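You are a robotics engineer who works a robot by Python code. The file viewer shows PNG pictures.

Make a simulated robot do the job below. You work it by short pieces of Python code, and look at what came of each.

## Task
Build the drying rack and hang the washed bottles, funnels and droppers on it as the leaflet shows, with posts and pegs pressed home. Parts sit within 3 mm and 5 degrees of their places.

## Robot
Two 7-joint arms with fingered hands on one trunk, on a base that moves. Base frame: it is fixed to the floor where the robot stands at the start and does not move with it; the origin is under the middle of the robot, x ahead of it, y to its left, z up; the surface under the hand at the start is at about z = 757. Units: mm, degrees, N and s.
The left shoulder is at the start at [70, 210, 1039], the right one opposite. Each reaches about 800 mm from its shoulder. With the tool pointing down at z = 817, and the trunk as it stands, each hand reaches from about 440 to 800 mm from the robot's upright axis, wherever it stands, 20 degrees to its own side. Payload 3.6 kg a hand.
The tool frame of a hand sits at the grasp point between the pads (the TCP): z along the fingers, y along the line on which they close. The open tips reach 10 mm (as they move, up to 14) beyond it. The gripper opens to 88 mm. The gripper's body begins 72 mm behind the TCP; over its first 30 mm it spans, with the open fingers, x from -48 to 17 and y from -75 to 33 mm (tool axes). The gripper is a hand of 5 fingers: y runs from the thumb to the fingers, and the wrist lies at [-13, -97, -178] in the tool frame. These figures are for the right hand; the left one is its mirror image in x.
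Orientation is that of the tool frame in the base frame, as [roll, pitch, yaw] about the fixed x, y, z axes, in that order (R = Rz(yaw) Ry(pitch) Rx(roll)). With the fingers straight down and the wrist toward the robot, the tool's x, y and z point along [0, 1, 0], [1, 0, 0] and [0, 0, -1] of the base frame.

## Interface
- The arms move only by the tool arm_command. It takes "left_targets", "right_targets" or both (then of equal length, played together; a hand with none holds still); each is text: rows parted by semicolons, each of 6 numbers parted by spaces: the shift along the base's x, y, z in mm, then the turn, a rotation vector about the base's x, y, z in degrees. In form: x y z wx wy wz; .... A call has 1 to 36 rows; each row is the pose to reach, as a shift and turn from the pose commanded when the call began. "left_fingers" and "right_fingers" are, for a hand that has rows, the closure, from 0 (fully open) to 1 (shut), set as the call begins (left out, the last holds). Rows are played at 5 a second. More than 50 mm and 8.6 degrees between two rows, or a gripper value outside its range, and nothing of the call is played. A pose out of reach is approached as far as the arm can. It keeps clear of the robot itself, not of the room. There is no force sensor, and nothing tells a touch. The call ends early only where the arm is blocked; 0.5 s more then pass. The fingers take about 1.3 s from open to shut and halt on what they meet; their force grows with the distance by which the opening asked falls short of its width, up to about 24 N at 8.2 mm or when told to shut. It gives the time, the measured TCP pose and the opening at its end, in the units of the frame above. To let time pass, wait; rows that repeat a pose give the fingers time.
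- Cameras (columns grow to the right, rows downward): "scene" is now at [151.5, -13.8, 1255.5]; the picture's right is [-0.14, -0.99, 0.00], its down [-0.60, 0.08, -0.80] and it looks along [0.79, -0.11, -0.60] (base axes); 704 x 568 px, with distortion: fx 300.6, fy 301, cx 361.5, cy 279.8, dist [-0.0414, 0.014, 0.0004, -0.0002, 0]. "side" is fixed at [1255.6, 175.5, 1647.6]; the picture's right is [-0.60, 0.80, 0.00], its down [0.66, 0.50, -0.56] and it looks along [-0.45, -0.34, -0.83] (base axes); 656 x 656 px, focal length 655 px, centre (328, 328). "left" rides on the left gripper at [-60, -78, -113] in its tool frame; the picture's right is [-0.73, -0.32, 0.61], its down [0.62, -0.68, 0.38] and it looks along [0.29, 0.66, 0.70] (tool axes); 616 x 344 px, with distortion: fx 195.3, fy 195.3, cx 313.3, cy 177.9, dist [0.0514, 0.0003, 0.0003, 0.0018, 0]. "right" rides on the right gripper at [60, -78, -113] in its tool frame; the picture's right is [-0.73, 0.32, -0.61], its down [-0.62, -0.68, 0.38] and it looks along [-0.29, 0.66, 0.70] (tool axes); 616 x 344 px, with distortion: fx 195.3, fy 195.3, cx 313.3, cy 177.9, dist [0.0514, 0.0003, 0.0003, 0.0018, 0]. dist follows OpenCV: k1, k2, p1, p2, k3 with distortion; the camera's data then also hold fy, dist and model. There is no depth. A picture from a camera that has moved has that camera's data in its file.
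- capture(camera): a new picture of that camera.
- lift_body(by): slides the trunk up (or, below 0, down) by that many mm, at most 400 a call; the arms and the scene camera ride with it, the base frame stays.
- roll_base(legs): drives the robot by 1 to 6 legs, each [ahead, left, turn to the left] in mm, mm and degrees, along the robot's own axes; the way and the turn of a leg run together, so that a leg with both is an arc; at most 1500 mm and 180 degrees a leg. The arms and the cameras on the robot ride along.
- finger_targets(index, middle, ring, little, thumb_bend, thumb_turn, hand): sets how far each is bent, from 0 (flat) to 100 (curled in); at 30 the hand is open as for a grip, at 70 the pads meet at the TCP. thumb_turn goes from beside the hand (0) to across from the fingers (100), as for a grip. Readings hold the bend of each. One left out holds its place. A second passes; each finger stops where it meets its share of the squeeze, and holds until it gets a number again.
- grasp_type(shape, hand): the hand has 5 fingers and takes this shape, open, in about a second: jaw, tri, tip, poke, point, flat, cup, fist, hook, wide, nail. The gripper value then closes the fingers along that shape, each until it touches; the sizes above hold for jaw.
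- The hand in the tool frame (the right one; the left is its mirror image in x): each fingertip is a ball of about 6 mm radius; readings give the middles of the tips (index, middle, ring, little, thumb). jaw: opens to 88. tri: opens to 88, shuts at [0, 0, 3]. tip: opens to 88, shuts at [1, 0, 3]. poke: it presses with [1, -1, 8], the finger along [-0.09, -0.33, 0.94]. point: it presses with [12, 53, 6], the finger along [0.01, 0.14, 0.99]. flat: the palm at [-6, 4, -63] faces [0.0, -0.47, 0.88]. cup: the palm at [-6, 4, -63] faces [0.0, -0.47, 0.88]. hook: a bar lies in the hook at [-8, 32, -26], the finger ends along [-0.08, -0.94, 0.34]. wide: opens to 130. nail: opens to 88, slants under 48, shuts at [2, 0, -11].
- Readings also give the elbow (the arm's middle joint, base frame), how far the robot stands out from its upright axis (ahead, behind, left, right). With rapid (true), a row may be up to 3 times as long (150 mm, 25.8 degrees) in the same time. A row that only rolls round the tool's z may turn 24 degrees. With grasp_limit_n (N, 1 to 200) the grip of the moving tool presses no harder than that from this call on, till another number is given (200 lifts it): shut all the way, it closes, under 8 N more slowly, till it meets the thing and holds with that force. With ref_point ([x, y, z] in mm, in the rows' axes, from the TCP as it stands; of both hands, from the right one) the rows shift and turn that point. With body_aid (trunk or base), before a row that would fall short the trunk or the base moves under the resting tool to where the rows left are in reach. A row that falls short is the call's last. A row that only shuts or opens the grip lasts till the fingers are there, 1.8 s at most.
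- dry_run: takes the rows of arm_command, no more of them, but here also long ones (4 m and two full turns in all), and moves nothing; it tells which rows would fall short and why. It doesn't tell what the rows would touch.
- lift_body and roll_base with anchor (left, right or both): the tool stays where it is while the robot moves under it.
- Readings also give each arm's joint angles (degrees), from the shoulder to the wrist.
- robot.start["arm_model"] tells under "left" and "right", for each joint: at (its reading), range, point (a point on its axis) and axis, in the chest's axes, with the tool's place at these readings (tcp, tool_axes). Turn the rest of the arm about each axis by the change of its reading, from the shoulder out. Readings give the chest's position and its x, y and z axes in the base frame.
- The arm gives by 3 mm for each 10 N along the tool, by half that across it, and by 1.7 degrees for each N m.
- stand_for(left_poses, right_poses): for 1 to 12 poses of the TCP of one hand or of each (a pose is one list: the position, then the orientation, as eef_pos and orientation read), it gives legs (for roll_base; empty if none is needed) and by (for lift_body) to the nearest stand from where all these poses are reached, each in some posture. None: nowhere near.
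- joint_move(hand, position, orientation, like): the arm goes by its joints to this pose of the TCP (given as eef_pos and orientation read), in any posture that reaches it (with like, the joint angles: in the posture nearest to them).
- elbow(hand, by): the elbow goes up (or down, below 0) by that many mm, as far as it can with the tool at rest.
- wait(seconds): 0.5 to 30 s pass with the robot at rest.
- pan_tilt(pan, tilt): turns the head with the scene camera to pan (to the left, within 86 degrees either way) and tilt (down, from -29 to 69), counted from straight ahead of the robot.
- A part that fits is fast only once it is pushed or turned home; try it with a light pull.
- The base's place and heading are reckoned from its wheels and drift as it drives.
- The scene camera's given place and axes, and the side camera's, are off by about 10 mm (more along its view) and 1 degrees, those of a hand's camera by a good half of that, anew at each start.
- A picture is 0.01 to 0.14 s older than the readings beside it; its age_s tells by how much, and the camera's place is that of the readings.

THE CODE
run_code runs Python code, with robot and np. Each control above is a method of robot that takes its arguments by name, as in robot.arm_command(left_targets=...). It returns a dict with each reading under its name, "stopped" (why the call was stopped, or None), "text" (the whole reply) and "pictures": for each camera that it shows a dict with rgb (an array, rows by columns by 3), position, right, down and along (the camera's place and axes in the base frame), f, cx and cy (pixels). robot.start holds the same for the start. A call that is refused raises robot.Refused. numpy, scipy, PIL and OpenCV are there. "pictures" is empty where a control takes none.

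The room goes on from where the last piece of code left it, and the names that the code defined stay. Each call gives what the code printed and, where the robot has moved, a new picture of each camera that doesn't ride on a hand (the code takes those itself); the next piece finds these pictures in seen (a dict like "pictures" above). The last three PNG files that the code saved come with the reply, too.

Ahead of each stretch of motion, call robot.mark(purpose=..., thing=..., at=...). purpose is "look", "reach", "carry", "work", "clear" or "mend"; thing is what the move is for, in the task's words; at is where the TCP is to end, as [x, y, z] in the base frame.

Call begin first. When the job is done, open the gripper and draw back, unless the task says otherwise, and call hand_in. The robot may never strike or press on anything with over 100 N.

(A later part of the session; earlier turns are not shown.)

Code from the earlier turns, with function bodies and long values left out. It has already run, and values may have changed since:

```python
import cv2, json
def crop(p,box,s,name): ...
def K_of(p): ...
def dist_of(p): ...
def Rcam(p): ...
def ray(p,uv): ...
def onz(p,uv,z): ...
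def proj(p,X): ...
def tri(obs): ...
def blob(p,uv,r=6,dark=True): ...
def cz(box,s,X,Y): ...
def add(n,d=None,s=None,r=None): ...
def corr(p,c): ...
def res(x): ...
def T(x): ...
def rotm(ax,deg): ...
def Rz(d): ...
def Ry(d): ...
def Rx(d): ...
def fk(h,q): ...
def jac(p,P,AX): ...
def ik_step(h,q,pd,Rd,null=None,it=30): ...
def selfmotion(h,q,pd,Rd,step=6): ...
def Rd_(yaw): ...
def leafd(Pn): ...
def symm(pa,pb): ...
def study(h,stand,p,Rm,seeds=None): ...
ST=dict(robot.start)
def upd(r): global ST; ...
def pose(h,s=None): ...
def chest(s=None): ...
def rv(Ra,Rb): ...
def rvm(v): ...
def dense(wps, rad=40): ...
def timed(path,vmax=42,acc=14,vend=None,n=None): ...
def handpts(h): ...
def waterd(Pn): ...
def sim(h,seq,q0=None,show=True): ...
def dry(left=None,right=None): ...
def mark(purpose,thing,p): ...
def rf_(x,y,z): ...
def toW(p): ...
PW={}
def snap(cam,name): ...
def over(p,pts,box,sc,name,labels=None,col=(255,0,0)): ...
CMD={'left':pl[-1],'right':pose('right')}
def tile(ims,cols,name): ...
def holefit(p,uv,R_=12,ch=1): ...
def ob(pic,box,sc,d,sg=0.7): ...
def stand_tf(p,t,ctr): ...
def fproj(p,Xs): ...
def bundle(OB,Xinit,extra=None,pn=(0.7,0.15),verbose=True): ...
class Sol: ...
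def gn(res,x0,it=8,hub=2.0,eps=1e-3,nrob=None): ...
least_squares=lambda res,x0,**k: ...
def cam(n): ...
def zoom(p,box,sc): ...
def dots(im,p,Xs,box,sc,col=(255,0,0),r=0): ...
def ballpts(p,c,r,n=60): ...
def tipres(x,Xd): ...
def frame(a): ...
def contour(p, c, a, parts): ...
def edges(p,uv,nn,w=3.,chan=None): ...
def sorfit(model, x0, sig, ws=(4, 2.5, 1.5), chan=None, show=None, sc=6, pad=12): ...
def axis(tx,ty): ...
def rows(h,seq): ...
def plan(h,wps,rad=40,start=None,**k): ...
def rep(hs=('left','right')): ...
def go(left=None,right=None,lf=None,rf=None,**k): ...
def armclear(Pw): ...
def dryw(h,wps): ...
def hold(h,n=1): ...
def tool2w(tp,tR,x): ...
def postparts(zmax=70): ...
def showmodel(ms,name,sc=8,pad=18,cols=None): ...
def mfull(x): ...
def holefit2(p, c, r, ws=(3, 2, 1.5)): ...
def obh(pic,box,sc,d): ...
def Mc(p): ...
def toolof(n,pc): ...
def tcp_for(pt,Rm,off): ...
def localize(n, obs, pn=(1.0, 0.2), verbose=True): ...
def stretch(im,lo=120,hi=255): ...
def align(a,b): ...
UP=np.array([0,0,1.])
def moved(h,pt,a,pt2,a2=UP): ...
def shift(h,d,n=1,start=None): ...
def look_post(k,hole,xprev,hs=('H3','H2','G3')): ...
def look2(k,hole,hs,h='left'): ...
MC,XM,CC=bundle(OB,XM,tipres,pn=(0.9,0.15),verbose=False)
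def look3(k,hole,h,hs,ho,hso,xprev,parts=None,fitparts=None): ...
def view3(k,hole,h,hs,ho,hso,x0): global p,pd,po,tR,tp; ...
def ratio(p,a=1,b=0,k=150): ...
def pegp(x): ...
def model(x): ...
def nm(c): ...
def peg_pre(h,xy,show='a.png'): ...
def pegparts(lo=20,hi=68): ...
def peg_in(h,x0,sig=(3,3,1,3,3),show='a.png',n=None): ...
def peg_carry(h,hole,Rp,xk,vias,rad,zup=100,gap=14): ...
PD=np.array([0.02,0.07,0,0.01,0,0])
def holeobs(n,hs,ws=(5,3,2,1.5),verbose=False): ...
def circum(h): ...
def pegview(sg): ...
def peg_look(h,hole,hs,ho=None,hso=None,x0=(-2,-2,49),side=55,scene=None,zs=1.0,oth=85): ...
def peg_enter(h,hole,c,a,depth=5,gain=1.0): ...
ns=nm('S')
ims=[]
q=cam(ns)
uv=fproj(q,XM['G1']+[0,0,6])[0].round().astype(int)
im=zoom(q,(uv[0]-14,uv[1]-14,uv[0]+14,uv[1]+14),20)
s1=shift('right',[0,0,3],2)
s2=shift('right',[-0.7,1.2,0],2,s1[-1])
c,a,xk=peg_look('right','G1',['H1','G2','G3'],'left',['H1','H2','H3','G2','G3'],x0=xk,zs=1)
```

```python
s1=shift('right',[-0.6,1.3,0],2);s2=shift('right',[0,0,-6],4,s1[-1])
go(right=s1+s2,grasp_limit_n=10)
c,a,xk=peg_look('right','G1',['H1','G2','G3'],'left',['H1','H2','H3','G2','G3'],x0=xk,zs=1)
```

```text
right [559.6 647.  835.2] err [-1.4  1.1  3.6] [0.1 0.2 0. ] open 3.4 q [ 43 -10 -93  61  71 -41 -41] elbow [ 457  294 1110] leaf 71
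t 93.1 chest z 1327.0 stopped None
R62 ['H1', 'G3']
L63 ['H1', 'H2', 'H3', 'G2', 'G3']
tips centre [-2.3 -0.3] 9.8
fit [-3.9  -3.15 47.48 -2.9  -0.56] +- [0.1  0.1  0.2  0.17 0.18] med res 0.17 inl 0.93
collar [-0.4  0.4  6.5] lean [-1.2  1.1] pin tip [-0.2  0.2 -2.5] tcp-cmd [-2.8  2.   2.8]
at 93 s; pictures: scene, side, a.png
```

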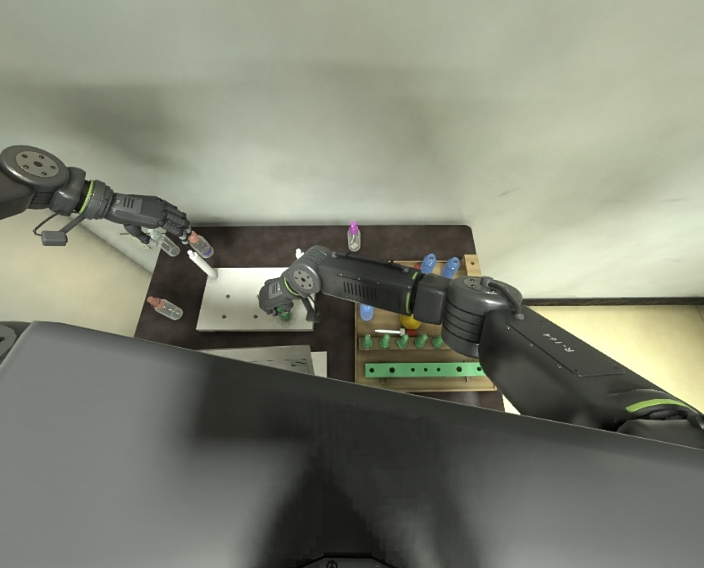

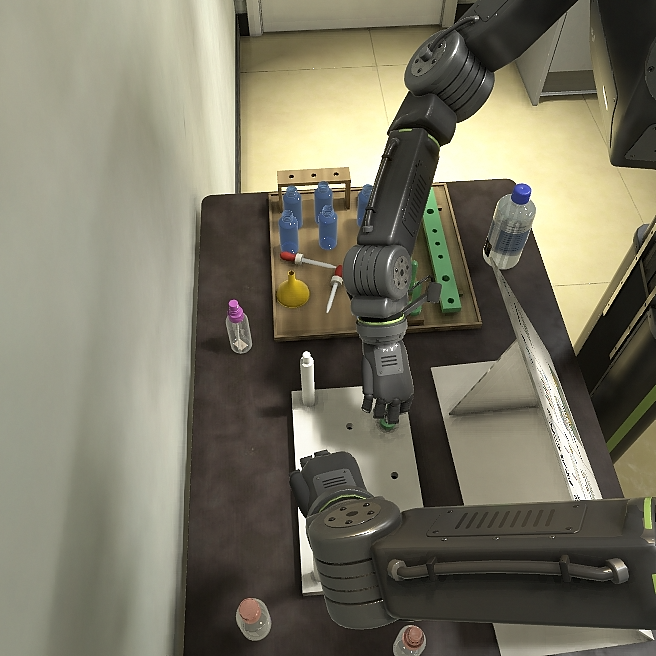

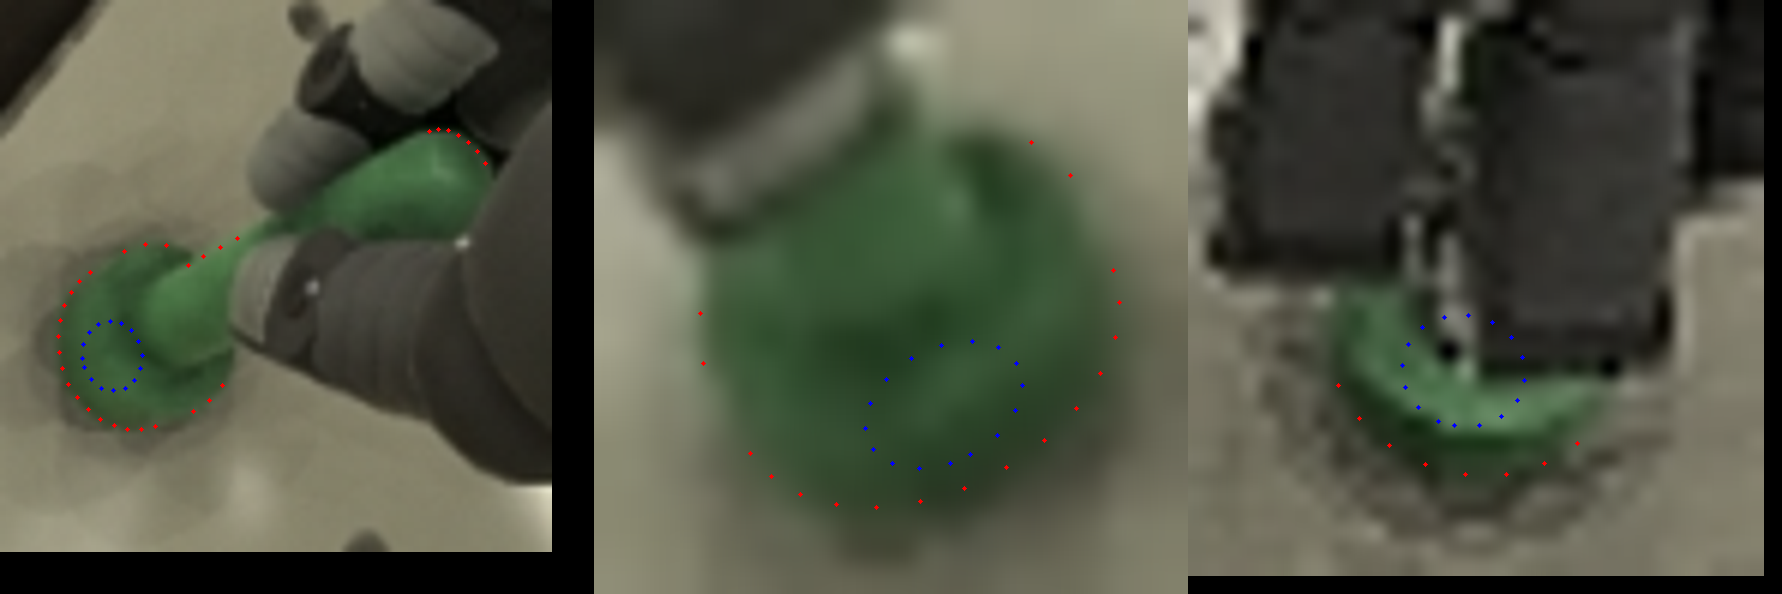

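```python
for (nr,nl,nd) in(('R52','L53','D54'),('R59','L60','D61'),('R62','L63','D64')):
    o=holeobs(nr,['H1','G3']);q=cam(nr);uv,xx,rs,dr=holefit2(q,XM['G2']+[1.8,-.2,0],5,ws=(2,1.5))
    if rs<.25: o.append((XM['G2'],uv,.4,'G2'))
    pr=localize(nr,o);pl_=localize(nl,holeobs(nl,['H1','H2','H3','G2','G3']),verbose=False);pd=localize(nd,holeobs(nd,['H1','G2'],ws=(2,1.5)),pn=(.3,.03))
    z0=12.5 if nr=='R52' else 6.5
    for ch in(None,[-1.5,2,-.5]):
        def model(x): return [(pr,XM['G1']+x[:3],UP,[('c',0,x[3],-80,80,16),('c',x[4],x[3],85,125,4),('c',x[4],x[3],-130,-85,4)]),(pl_,XM['G1']+x[:3],UP,[('c',0,x[3],-80,80,12),('c',x[4],x[3],95,125,3),('c',x[4],x[3],-115,-95,3)]),(pd,XM['G1']+x[:3],UP,[('c',0,x[3],-60,60,8)])]
        x,_=sorfit(model,[0,1.5 if nr=='R52' else 0,z0,12,8],[2,2,2,1,2],ws=(2,1.5),chan=ch)
ims=[]
for q,r_ in((pr,19),(pl_,12),(pd,12)):
    uv=fproj(q,XM['G1']+[0,0,9])[0].round().astype(int);box=(uv[0]-r_,uv[1]-r_,uv[0]+r_,uv[1]+r_);sc=600//(2*r_);im=np.clip(zoom(q,box,sc).astype(float)*1.9-40,0,255).astype(np.uint8)
    for u in contour(q,XM['G1']+[0,0,6.5],UP,[('c',0,12,-90,90,13),('c',8,12,0,345,24)])[0]: cv2.circle(im,tuple(int(round(v)) for v in (u-box[:2]+.5)*sc-.5),2,(255,0,0),-1)
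    ims.append(im)
tile(ims,3,'a.png')
```

```text
R52 loc [-0.8  -0.95  1.17 -0.11  0.1  -0.07] res [0.14 0.1  0.13]
D54 loc [ 0.07  0.07 -0.01  0.01 -0.01  0.  ] res [0.13 0.06]
fit [-0.66  1.87 11.11 11.76 11.47] +- [0.09 0.1  0.35 0.13 0.75] med res 0.24 inl 0.80
fit [-0.7   1.91 12.45 11.68 10.02] +- [0.09 0.09 0.31 0.11 0.68] med res 0.13 inl 0.98
R59 loc [-0.44 -0.66  0.99 -0.09  0.01 -0.09] res [0.13 0.06 0.21]
D61 loc [ 0.07  0.07 -0.01  0.01 -0.01  0.  ] res [0.15 0.07]
fit [ 0.67  0.78  4.29 12.18 10.17] +- [0.1  0.11 0.39 0.15 0.81] med res 0.34 inl 0.70
fit [ 0.14 -0.19  6.45 11.7   9.77] +- [0.09 0.1  0.31 0.12 0.68] med res 0.10 inl 0.96
R62 loc [-0.91 -0.87  0.73 -0.1   0.07 -0.15] res [0.1  0.1  0.13]
D64 loc [ 0.07  0.06 -0.01  0.01 -0.01  0.  ] res [0.13 0.06]
fit [-0.23  0.78  4.73 11.97 10.24] +- [0.09 0.11 0.36 0.13 0.74] med res 0.25 inl 0.80
fit [-0.5   0.36  5.71 11.64 10.31] +- [0.09 0.11 0.32 0.12 0.66] med res 0.15 inl 0.96
at 93 s; pictures: a.png
```

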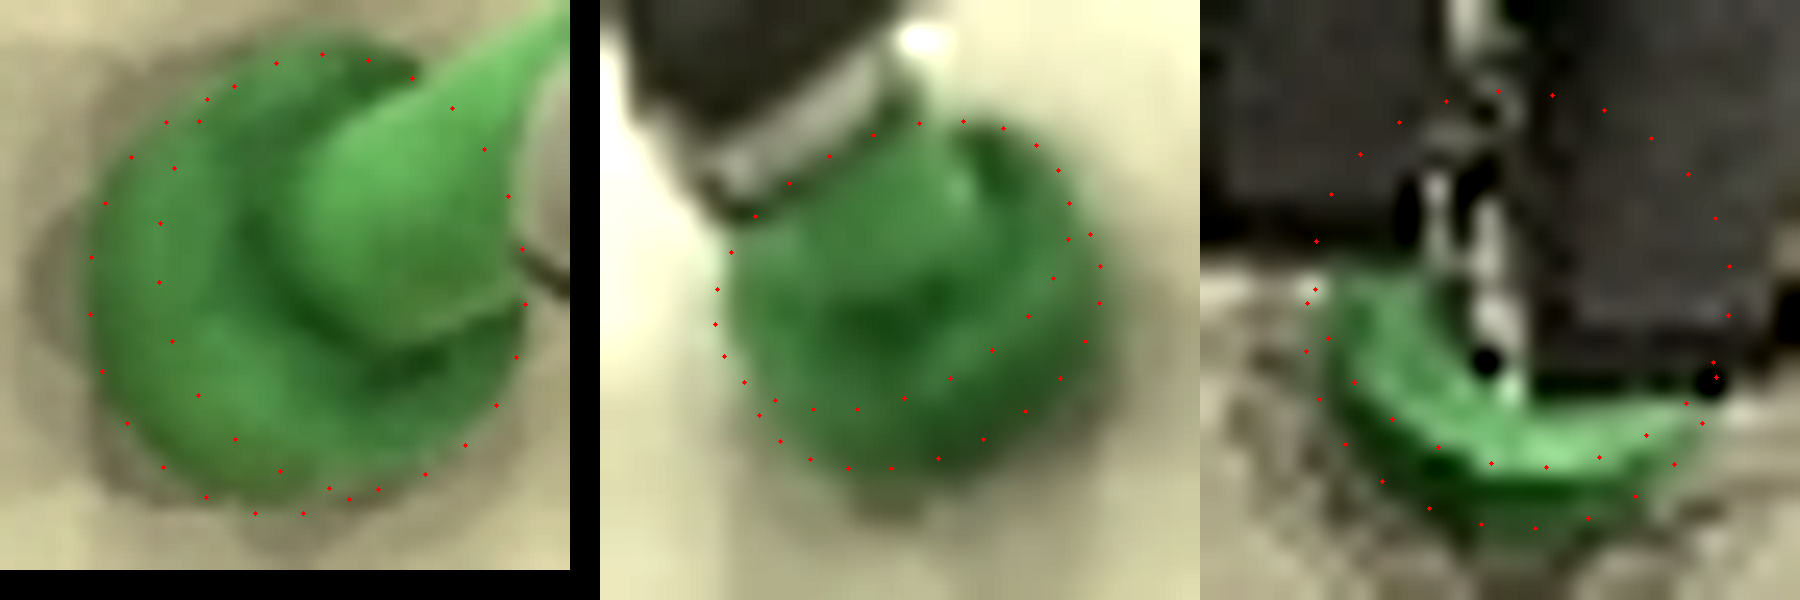

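```python
def pegview(sg): return [('c',0,11.7,-80,80,16),('c',10,11.7,85*sg,115*sg,3),('c',10,11.7,-125*sg,-85*sg,4),('s',22,6,32,6,4,-sg),('c',70,6.2,-175*sg,-90*sg,7)]
def peg_look(h,hole,hs,ho=None,hso=None,x0=(-2,-2,49),side=55,scene=None,zs=1.0,oth=85):
    n=nm(h);snap(h,n);p=localize(n,holeobs(n,hs,verbose=True),verbose=False);tp,tR=toolof(n,p);sg=1 if h=='right' else -1
    vs=[(p,pegview(sg))]
    if ho: no=nm(ho);snap(ho,no);vs.append((localize(no,holeobs(no,hso,verbose=True),verbose=False),[('c',0,11.7,-oth,oth,14),('c',10,11.7,95,115,2),('c',10,11.7,-115,-95,2)]))
    if side: nd=nm('D');snap('side',nd);vs.append((corr(cam(nd),PD),[('c',0,11.7,-side,side,8)]))
    if scene: ns=nm('S');snap('scene',ns);vs.append((localize(ns,holeobs(ns,scene,ws=(2,1.5),verbose=True),verbose=False),[('c',0,11.7,-80,80,8)]))
    cc_,rr=circum(h);print('tips centre',cc_,round(rr,1))
    def ca(x):
        c=tp+tR@x[:3];a=tp+tR@np.r_[x[3:5],2.8]-c;return c,a/np.linalg.norm(a)
    def model(x): return [(q,*ca(x),parts) for q,parts in vs]
    x,_=sorfit(model,np.r_[x0[:3],cc_],[4,4,zs,.7,.7],ws=(5,3,2,1.5),chan=[-1.5,2,-0.5]);c,a=ca(x)
    print('collar',c-XM[hole],'lean',a[:2]*57.3,'pin tip',c-9*a-XM[hole],'tcp-cmd',tp-CMD[h][0])
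    ims=[]
    for q,parts in vs:
        dd=np.linalg.norm(c-q['position']);r_=int(24*q['f']/dd*(1.8 if q is p else 1));sc=max(1,480//(2*r_))
        uv=fproj(q,c+[0,0,36 if q is p else 6])[0].round().astype(int);box=(uv[0]-r_,uv[1]-r_,uv[0]+r_,uv[1]+r_);im=zoom(q,box,sc)
        for cc,aa,pp,col in((XM[hole],UP,[('c',0,5,0,345,16)],(0,0,255)),(c,a,parts,(255,0,0))):
            for u in contour(q,cc,aa,pp)[0]: cv2.circle(im,tuple(int(round(v)) for v in (u-box[:2]+.5)*sc-.5),2,col,-1)
        ims.append(im)
    tile(ims,len(ims),'a.png');return c,a,x
go(right=shift('right',[0,0,8.5],4))
c,a,xk=peg_look('right','G1',['H1','G2','G3'],'left',['H1','H2','H3','G2','G3'],x0=xk,zs=2)
```

```text
right [559.1 645.9 839.5] err [-2.   0.  -0.6] [0.  0.1 0. ] open 3.1 q [ 43 -10 -93  62  70 -42 -39] elbow [ 462  293 1112] leaf 73
t 94.4 chest z 1326.0 stopped None
R65 ['H1', 'G3']
L66 ['H1', 'H2', 'H3', 'G2', 'G3']
tips centre [-2.3 -0.3] 9.8
fit [-4.46 -3.33 48.21 -4.   -1.52] +- [0.1  0.1  0.18 0.17 0.16] med res 0.17 inl 0.97
collar [-0.4  0.1  9.7] lean [-0.5  0.2] pin tip [-0.3  0.   0.7] tcp-cmd [-3.4  1.8 -1.8]
at 94 s; pictures: scene, side, a.png
```

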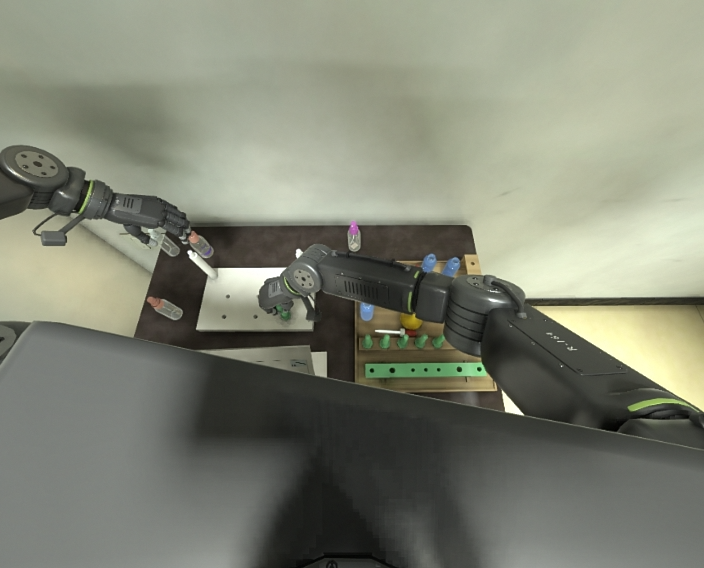

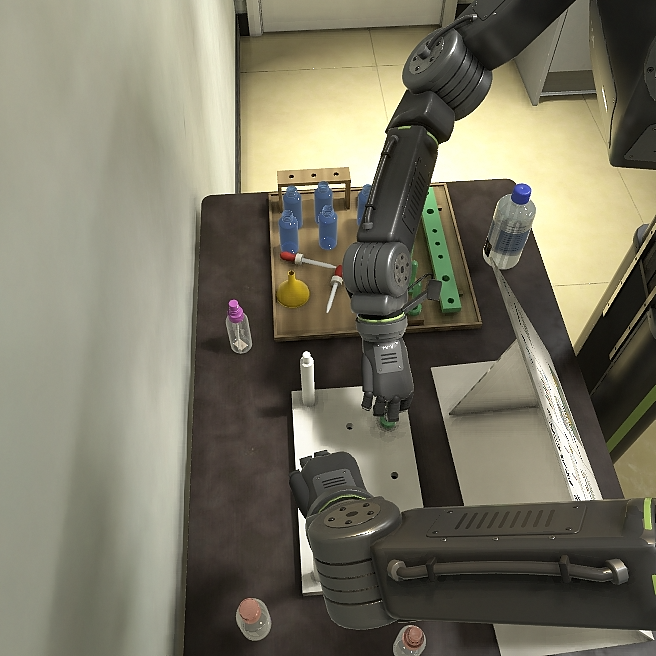

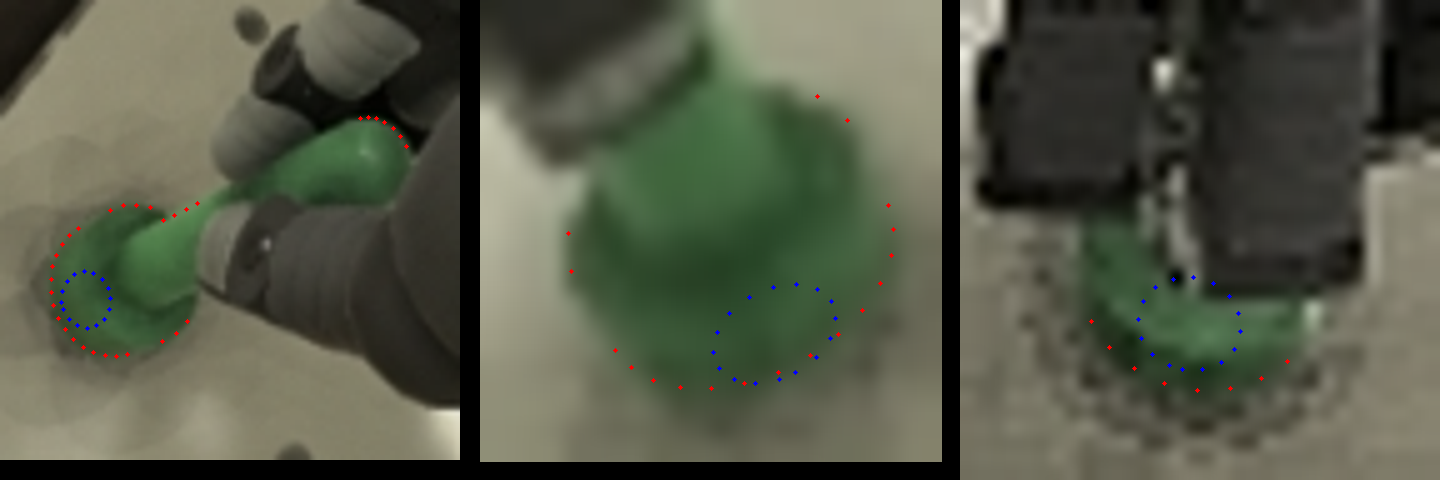

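```python
s1=shift('right',[0.4,-1.1,0],2);s2=shift('right',[0,0,-5.5],3,s1[-1])
go(right=s1+s2)
c,a,xk=peg_look('right','G1',['H1','G2','G3'],'left',['H1','H2','H3','G2','G3'],x0=xk,zs=2)
```

```text
right [560.1 644.4 835.1] err [-1.4 -0.3  0.5] [0.2 0.2 0. ] open 4.8 q [ 43 -10 -93  61  71 -41 -41] elbow [ 457  291 1108] leaf 73
t 95.8 chest z 1326.0 stopped None
R68 ['H1', 'G3']
L69 ['H1', 'H2', 'H3', 'G2', 'G3']
tips centre [-2.5 -0.3] 9.7
fit [-4.08 -0.62 46.08 -4.   -0.  ] +- [0.09 0.1  0.18 0.16 0.15] med res 0.17 inl 0.93
collar [-0.2 -0.1  7.1] lean [ 0.2 -1.2] pin tip [-0.3  0.1 -1.9] tcp-cmd [-2.9  0.2 -1.1]
at 96 s; pictures: scene, side, a.png
```

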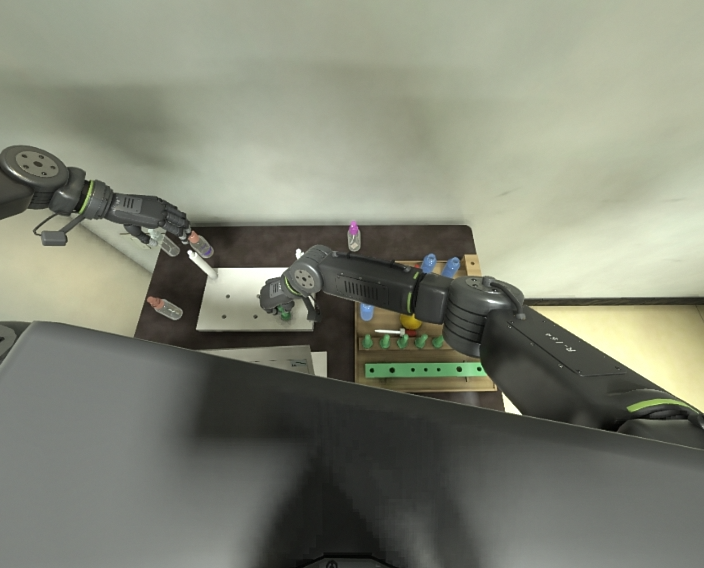

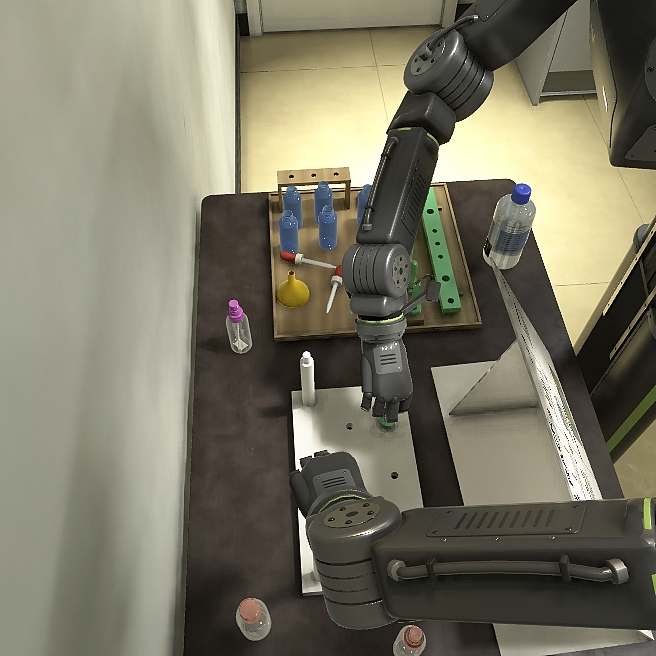

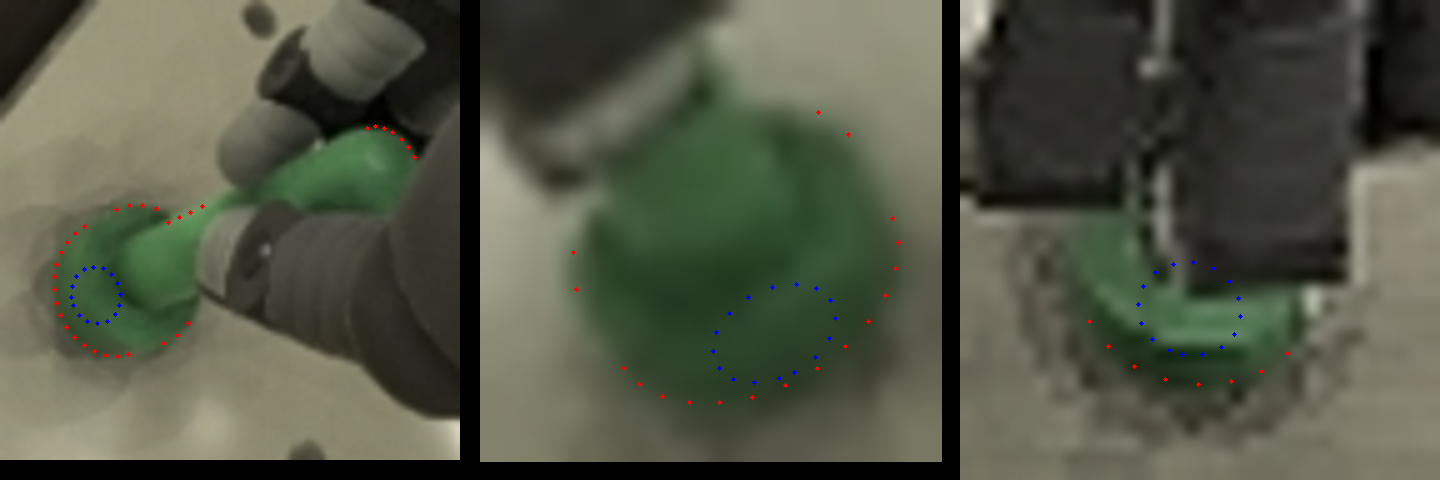

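```python
t=np.array([562.0,644.4,828.3])
go(right=shift('right',t-CMD['right'][0],4),grasp_limit_n=14);print(ST['right_fingertips'])
c,a,xk=peg_look('right','G1',['H1','G2','G3'],'left',['H1','H2','H3','G2','G3'],x0=xk,zs=2)
```

```text
right [561.9 645.4 832.5] err [-0.1  1.   4.2] [ 0.3  0.1 -0.1] open 3.2 q [ 43 -10 -93  60  71 -41 -42] elbow [ 460  295 1108] leaf 73
t 96.8 chest z 1328.0 stopped None
[[5.7, 5.0, 3.1], [-9.3, 6.6, 2.8], [-22.8, 1.2, 0.0], [-35.8, 1.4, -10.2], [1.2, -8.8, 2.1]]
R71 ['H1', 'G2', 'G3']
L72 ['H1', 'H2', 'H3', 'G2', 'G3']
tips centre [-2.4  0. ] 9.5
fit [-2.11 -1.67 46.03 -2.46 -1.24] +- [0.1  0.1  0.2  0.17 0.17] med res 0.21 inl 0.90
collar [ 0.1 -0.   4.8] lean [ 0.7 -1.7] pin tip [ 0.   0.3 -4.2] tcp-cmd [-1.3  1.6  2.9]
at 97 s; pictures: scene, side, a.png
```

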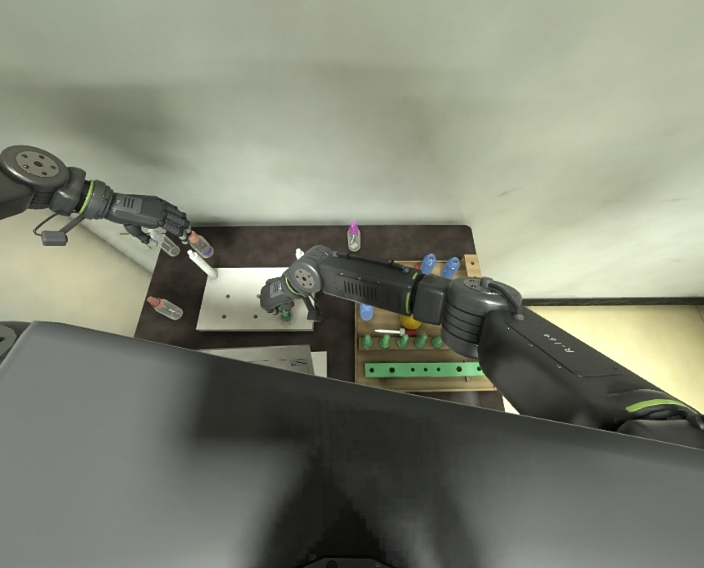

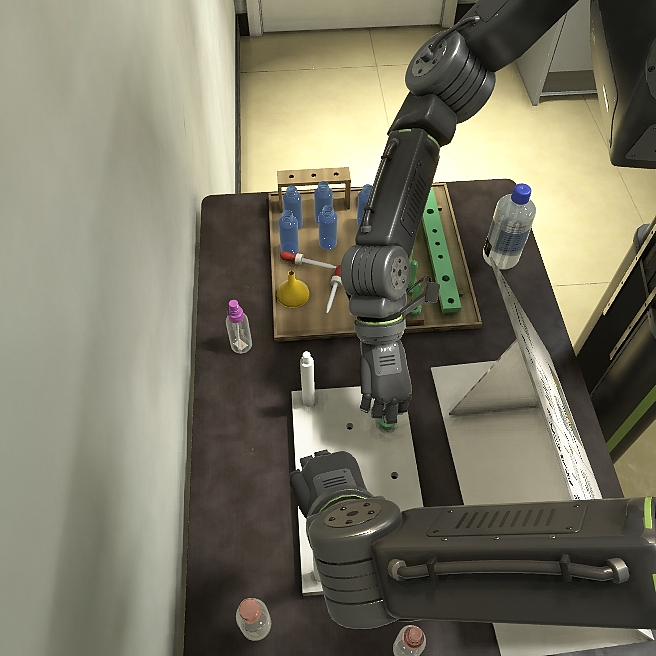

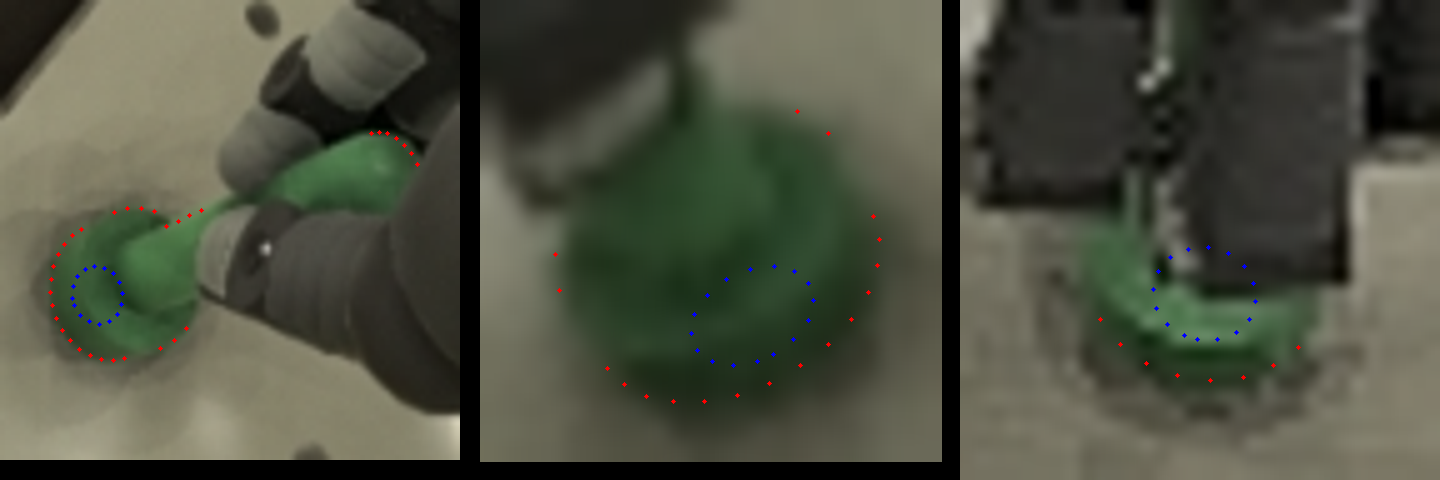

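```python
print(CMD['right'][0], pose('right')[0])
```

```text
[562.  644.4 828.3] [561.9 645.4 832.5]
at 97 s; pictures: none, as the robot has not moved
```

```python
c,a,xk=peg_look('right','G1',['H1','G2','G3'],'left',['H1','H2','H3','G2','G3'],x0=xk)
print(xk)
for k in ['scene','side']:
    n=nm('T');snap(k,n)
    from PIL import Image
    Image.fromarray(PW[n]['rgb']).save(k+'.png')
```

```text
R74 ['H1', 'G3']
L75 ['H1', 'H2', 'H3', 'G2', 'G3']
tips centre [-2.4  0. ] 9.5
fit [-2.28 -1.52 46.27 -2.62 -0.93] +- [0.1  0.1  0.18 0.17 0.16] med res 0.18 inl 0.98
collar [0.2 0.1 4.6] lean [ 0.7 -1.4] pin tip [ 0.1  0.4 -4.4] tcp-cmd [-1.4  1.6  3. ]
[-2.3 -1.5 46.3 -2.6 -0.9]
at 97 s; pictures: a.png, scene.png, side.png
```

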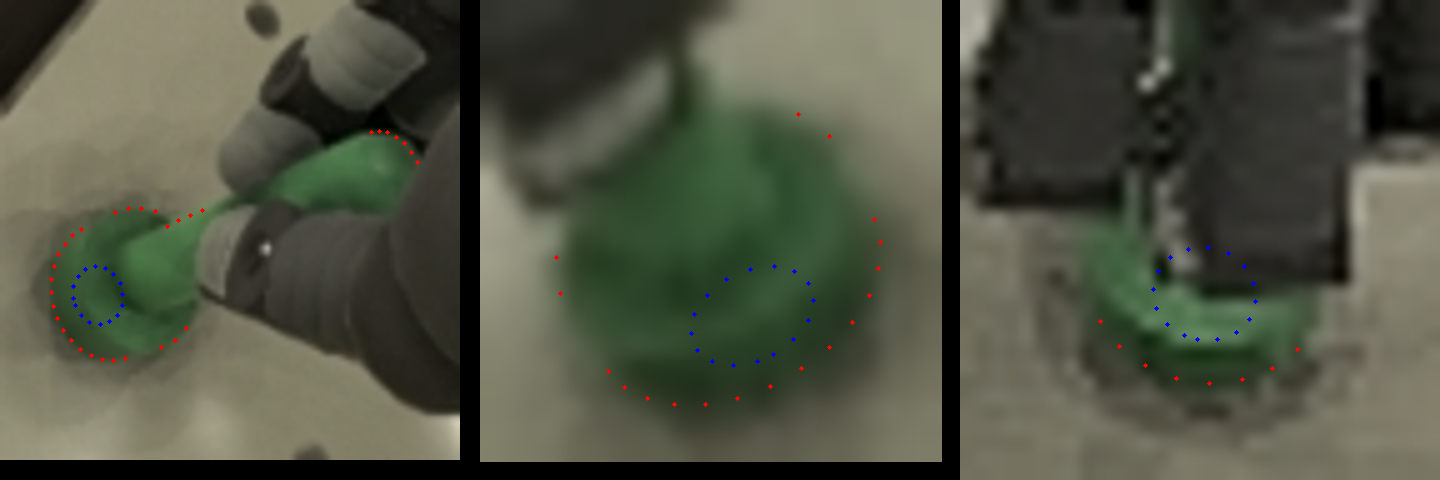

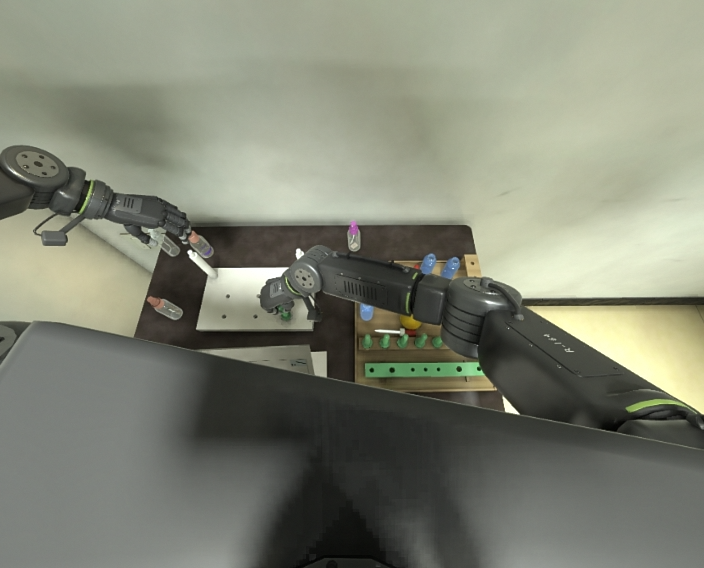

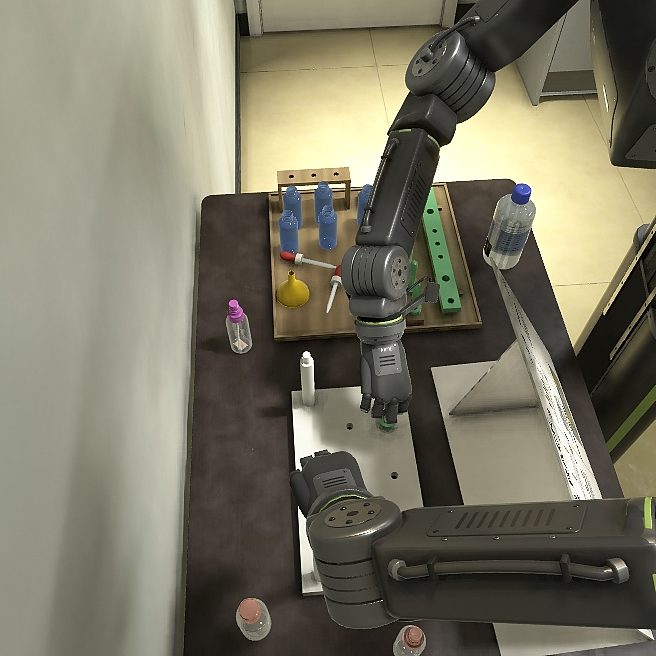

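```python
mark('work','peg',CMD['right'][0]+[0,0,-4])
go(right=shift('right',[-0.3,0.8,-4],2)+hold('right',0),rf=1,grasp_limit_n=16)
c,a,xk=peg_look('right','G1',['H1','G2','G3'],'left',['H1','H2','H3','G2','G3'],x0=xk)
```

```text
right [561.  646.1 828.7] err [-0.7  0.9  4.4] [ 0.3  0.1 -0.1] open 3.4 q [ 42 -11 -93  59  72 -41 -43] elbow [ 457  299 1108] leaf 71
t 97.4 chest z 1328.0 stopped None
R79 ['H1', 'G3']
L80 ['H1', 'H2', 'H3', 'G2', 'G3']
tips centre [-3.1 -0.2] 9.6
fit [-1.36 -2.79 44.43 -1.47 -1.18] +- [0.1  0.1  0.19 0.17 0.17] med res 0.14 inl 0.82
collar [-0.6 -0.3  2.9] lean [ 0.2 -0. ] pin tip [-0.6 -0.3 -6.1] tcp-cmd [-1.1  1.7  3.5]
at 97 s; pictures: scene, side, a.png
```

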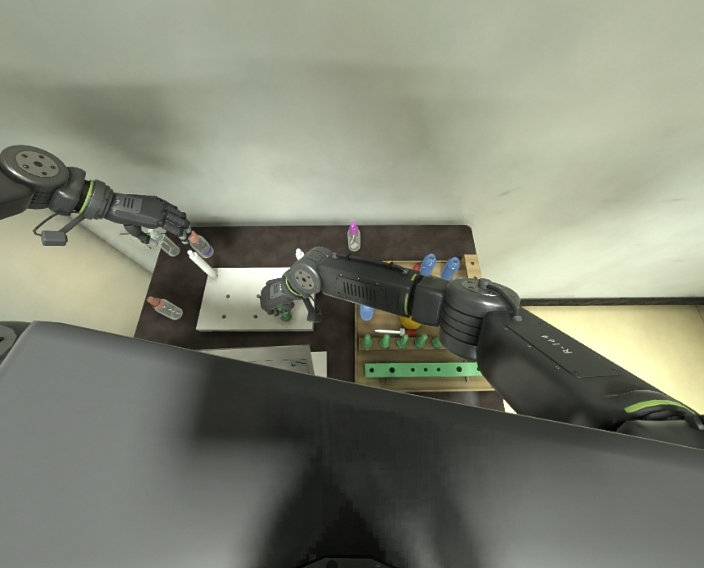

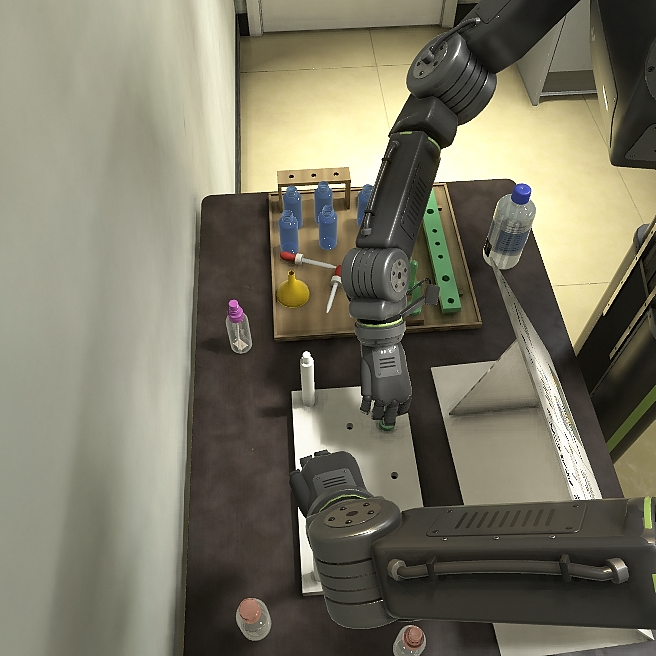

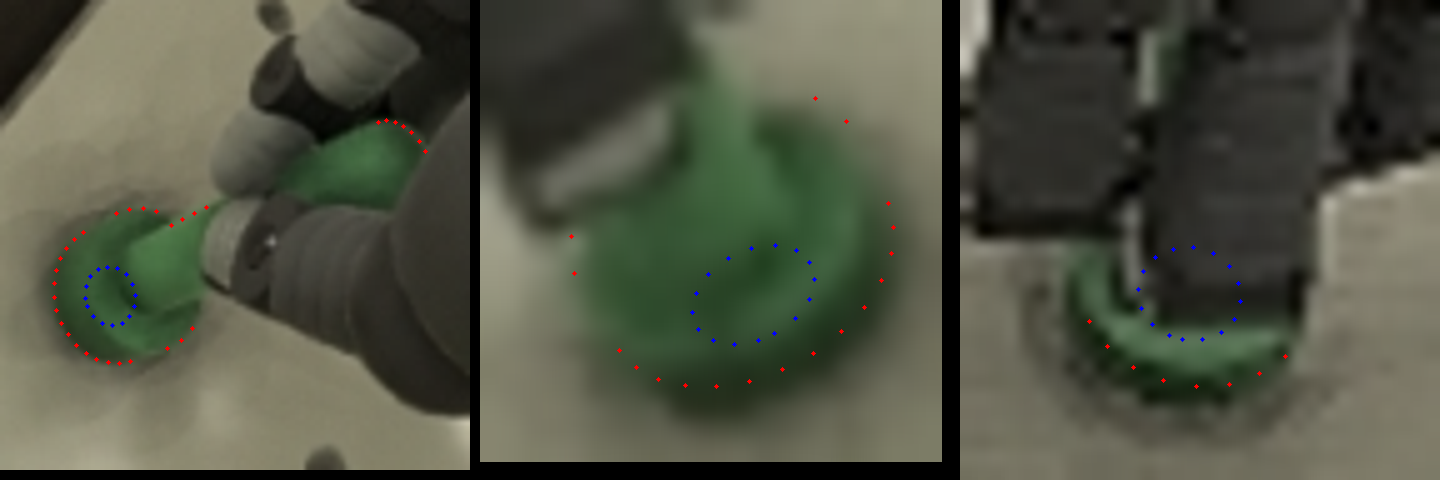

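```python
mark('work','peg',CMD['right'][0]+[0,0,-5])
go(right=shift('right',[0.6,-0.5,-5],3))
c,a,xk=peg_look('right','G1',['H1','G2','G3'],'left',['H1','H2','H3','G2','G3'],x0=xk)
print(ST['right_fingertips'])
```

```text
right [560.5 644.1 826.4] err [-1.8 -0.6  7.1] [ 0.3 -0.1  0.1] open 3.3 q [ 42 -11 -93  58  72 -40 -44] elbow [ 455  303 1105] leaf 71
t 98.5 chest z 1327.0 stopped None
R82 ['H1', 'G3']
L83 ['H1', 'H2', 'H3', 'G2', 'G3']
tips centre [-3.5  2.2] 9.8
fit [-2.84 -1.69 43.01 -2.72 -0.15] +- [0.1  0.1  0.19 0.17 0.17] med res 0.26 inl 0.75
collar [-0.4 -0.4  2.7] lean [-0.3 -0.2] pin tip [-0.3 -0.4 -6.3] tcp-cmd [-3.1  0.9  6.8]
[[6.3, 1.7, 2.2], [-10.3, 9.2, 2.9], [-22.8, 1.2, 0.0], [-35.8, 1.4, -10.2], [1.2, -6.4, 1.2]]
at 99 s; pictures: scene, side, a.png
```

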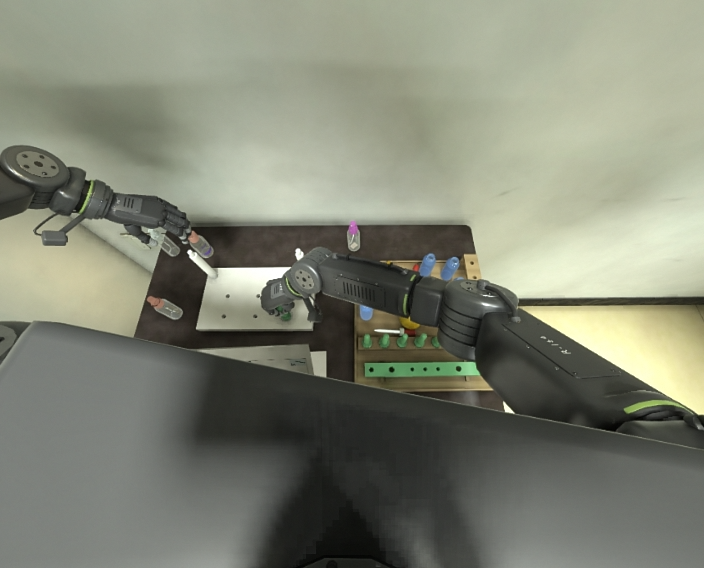

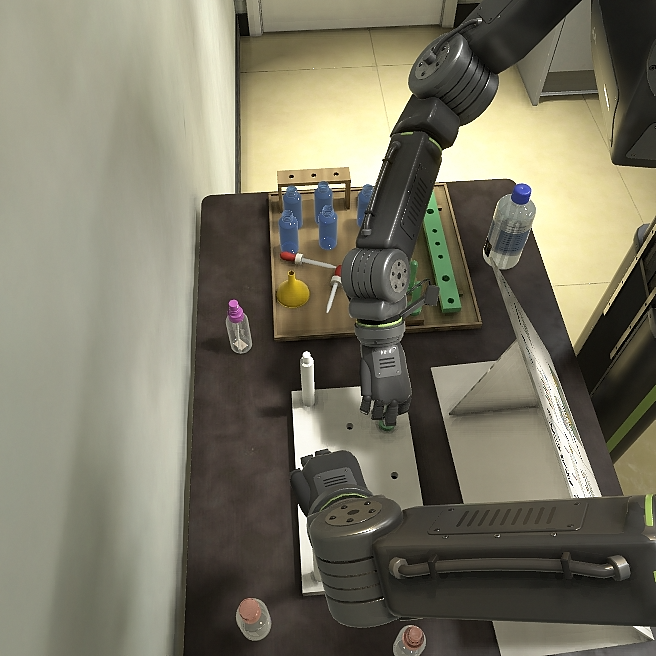

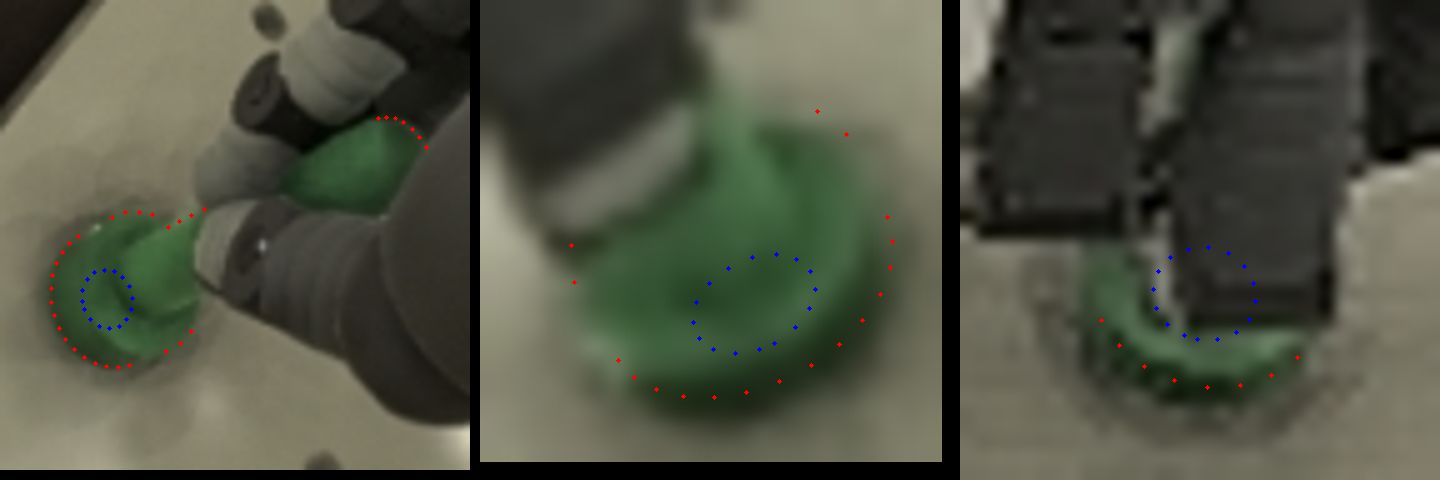

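```python
def seatview(names,hole,hsl,zc=0,name='a.png',rr=22,parts=None):
    ims=[]
    for n,hs in zip(names,hsl):
        q=corr(cam(n),PD) if PW[n]['cam']=='side' else localize(n,holeobs(n,hs),verbose=False)
        c=XM[hole]+[0,0,zc];dd=np.linalg.norm(c-q['position']);r_=int(rr*q['f']/dd*1.25);sc=max(1,600//(2*r_))
        uv=fproj(q,c+[0,0,5])[0].round().astype(int);box=(uv[0]-r_,uv[1]-r_,uv[0]+r_,uv[1]+r_);im=zoom(q,box,sc).astype(float)
        im=(np.clip(im/np.percentile(im,99),0,1)**0.7*255).astype(np.uint8).copy()
        for pp,col in(([('c',0,11.7,-90,90,13)],(255,0,0)),([('c',4,11.7,-90,90,13)],(255,255,0)),([('c',8,11.7,0,345,24)],(0,0,255))):
            for u in contour(q,c,UP,pp)[0]: cv2.circle(im,tuple(int(round(v)) for v in (u-box[:2]+.5)*sc-.5),2,col,-1)
        ims.append(im)
    tile(ims,len(ims),name)
print(list(PW)[-12:])
ks=list(PW)[-3:]
seatview(ks,'G1',[['H1','G2','G3'],['H1','H2','H3','G2','G3'],None])
seatview(['R74','L75','D76'],'G1',[['H1','G2','G3'],['H1','H2','H3','G2','G3'],None],name='b.png')
```

```text
['D73', 'R74', 'L75', 'D76', 'T77', 'T78', 'R79', 'L80', 'D81', 'R82', 'L83', 'D84']
at 99 s; pictures: a.png, b.png
```

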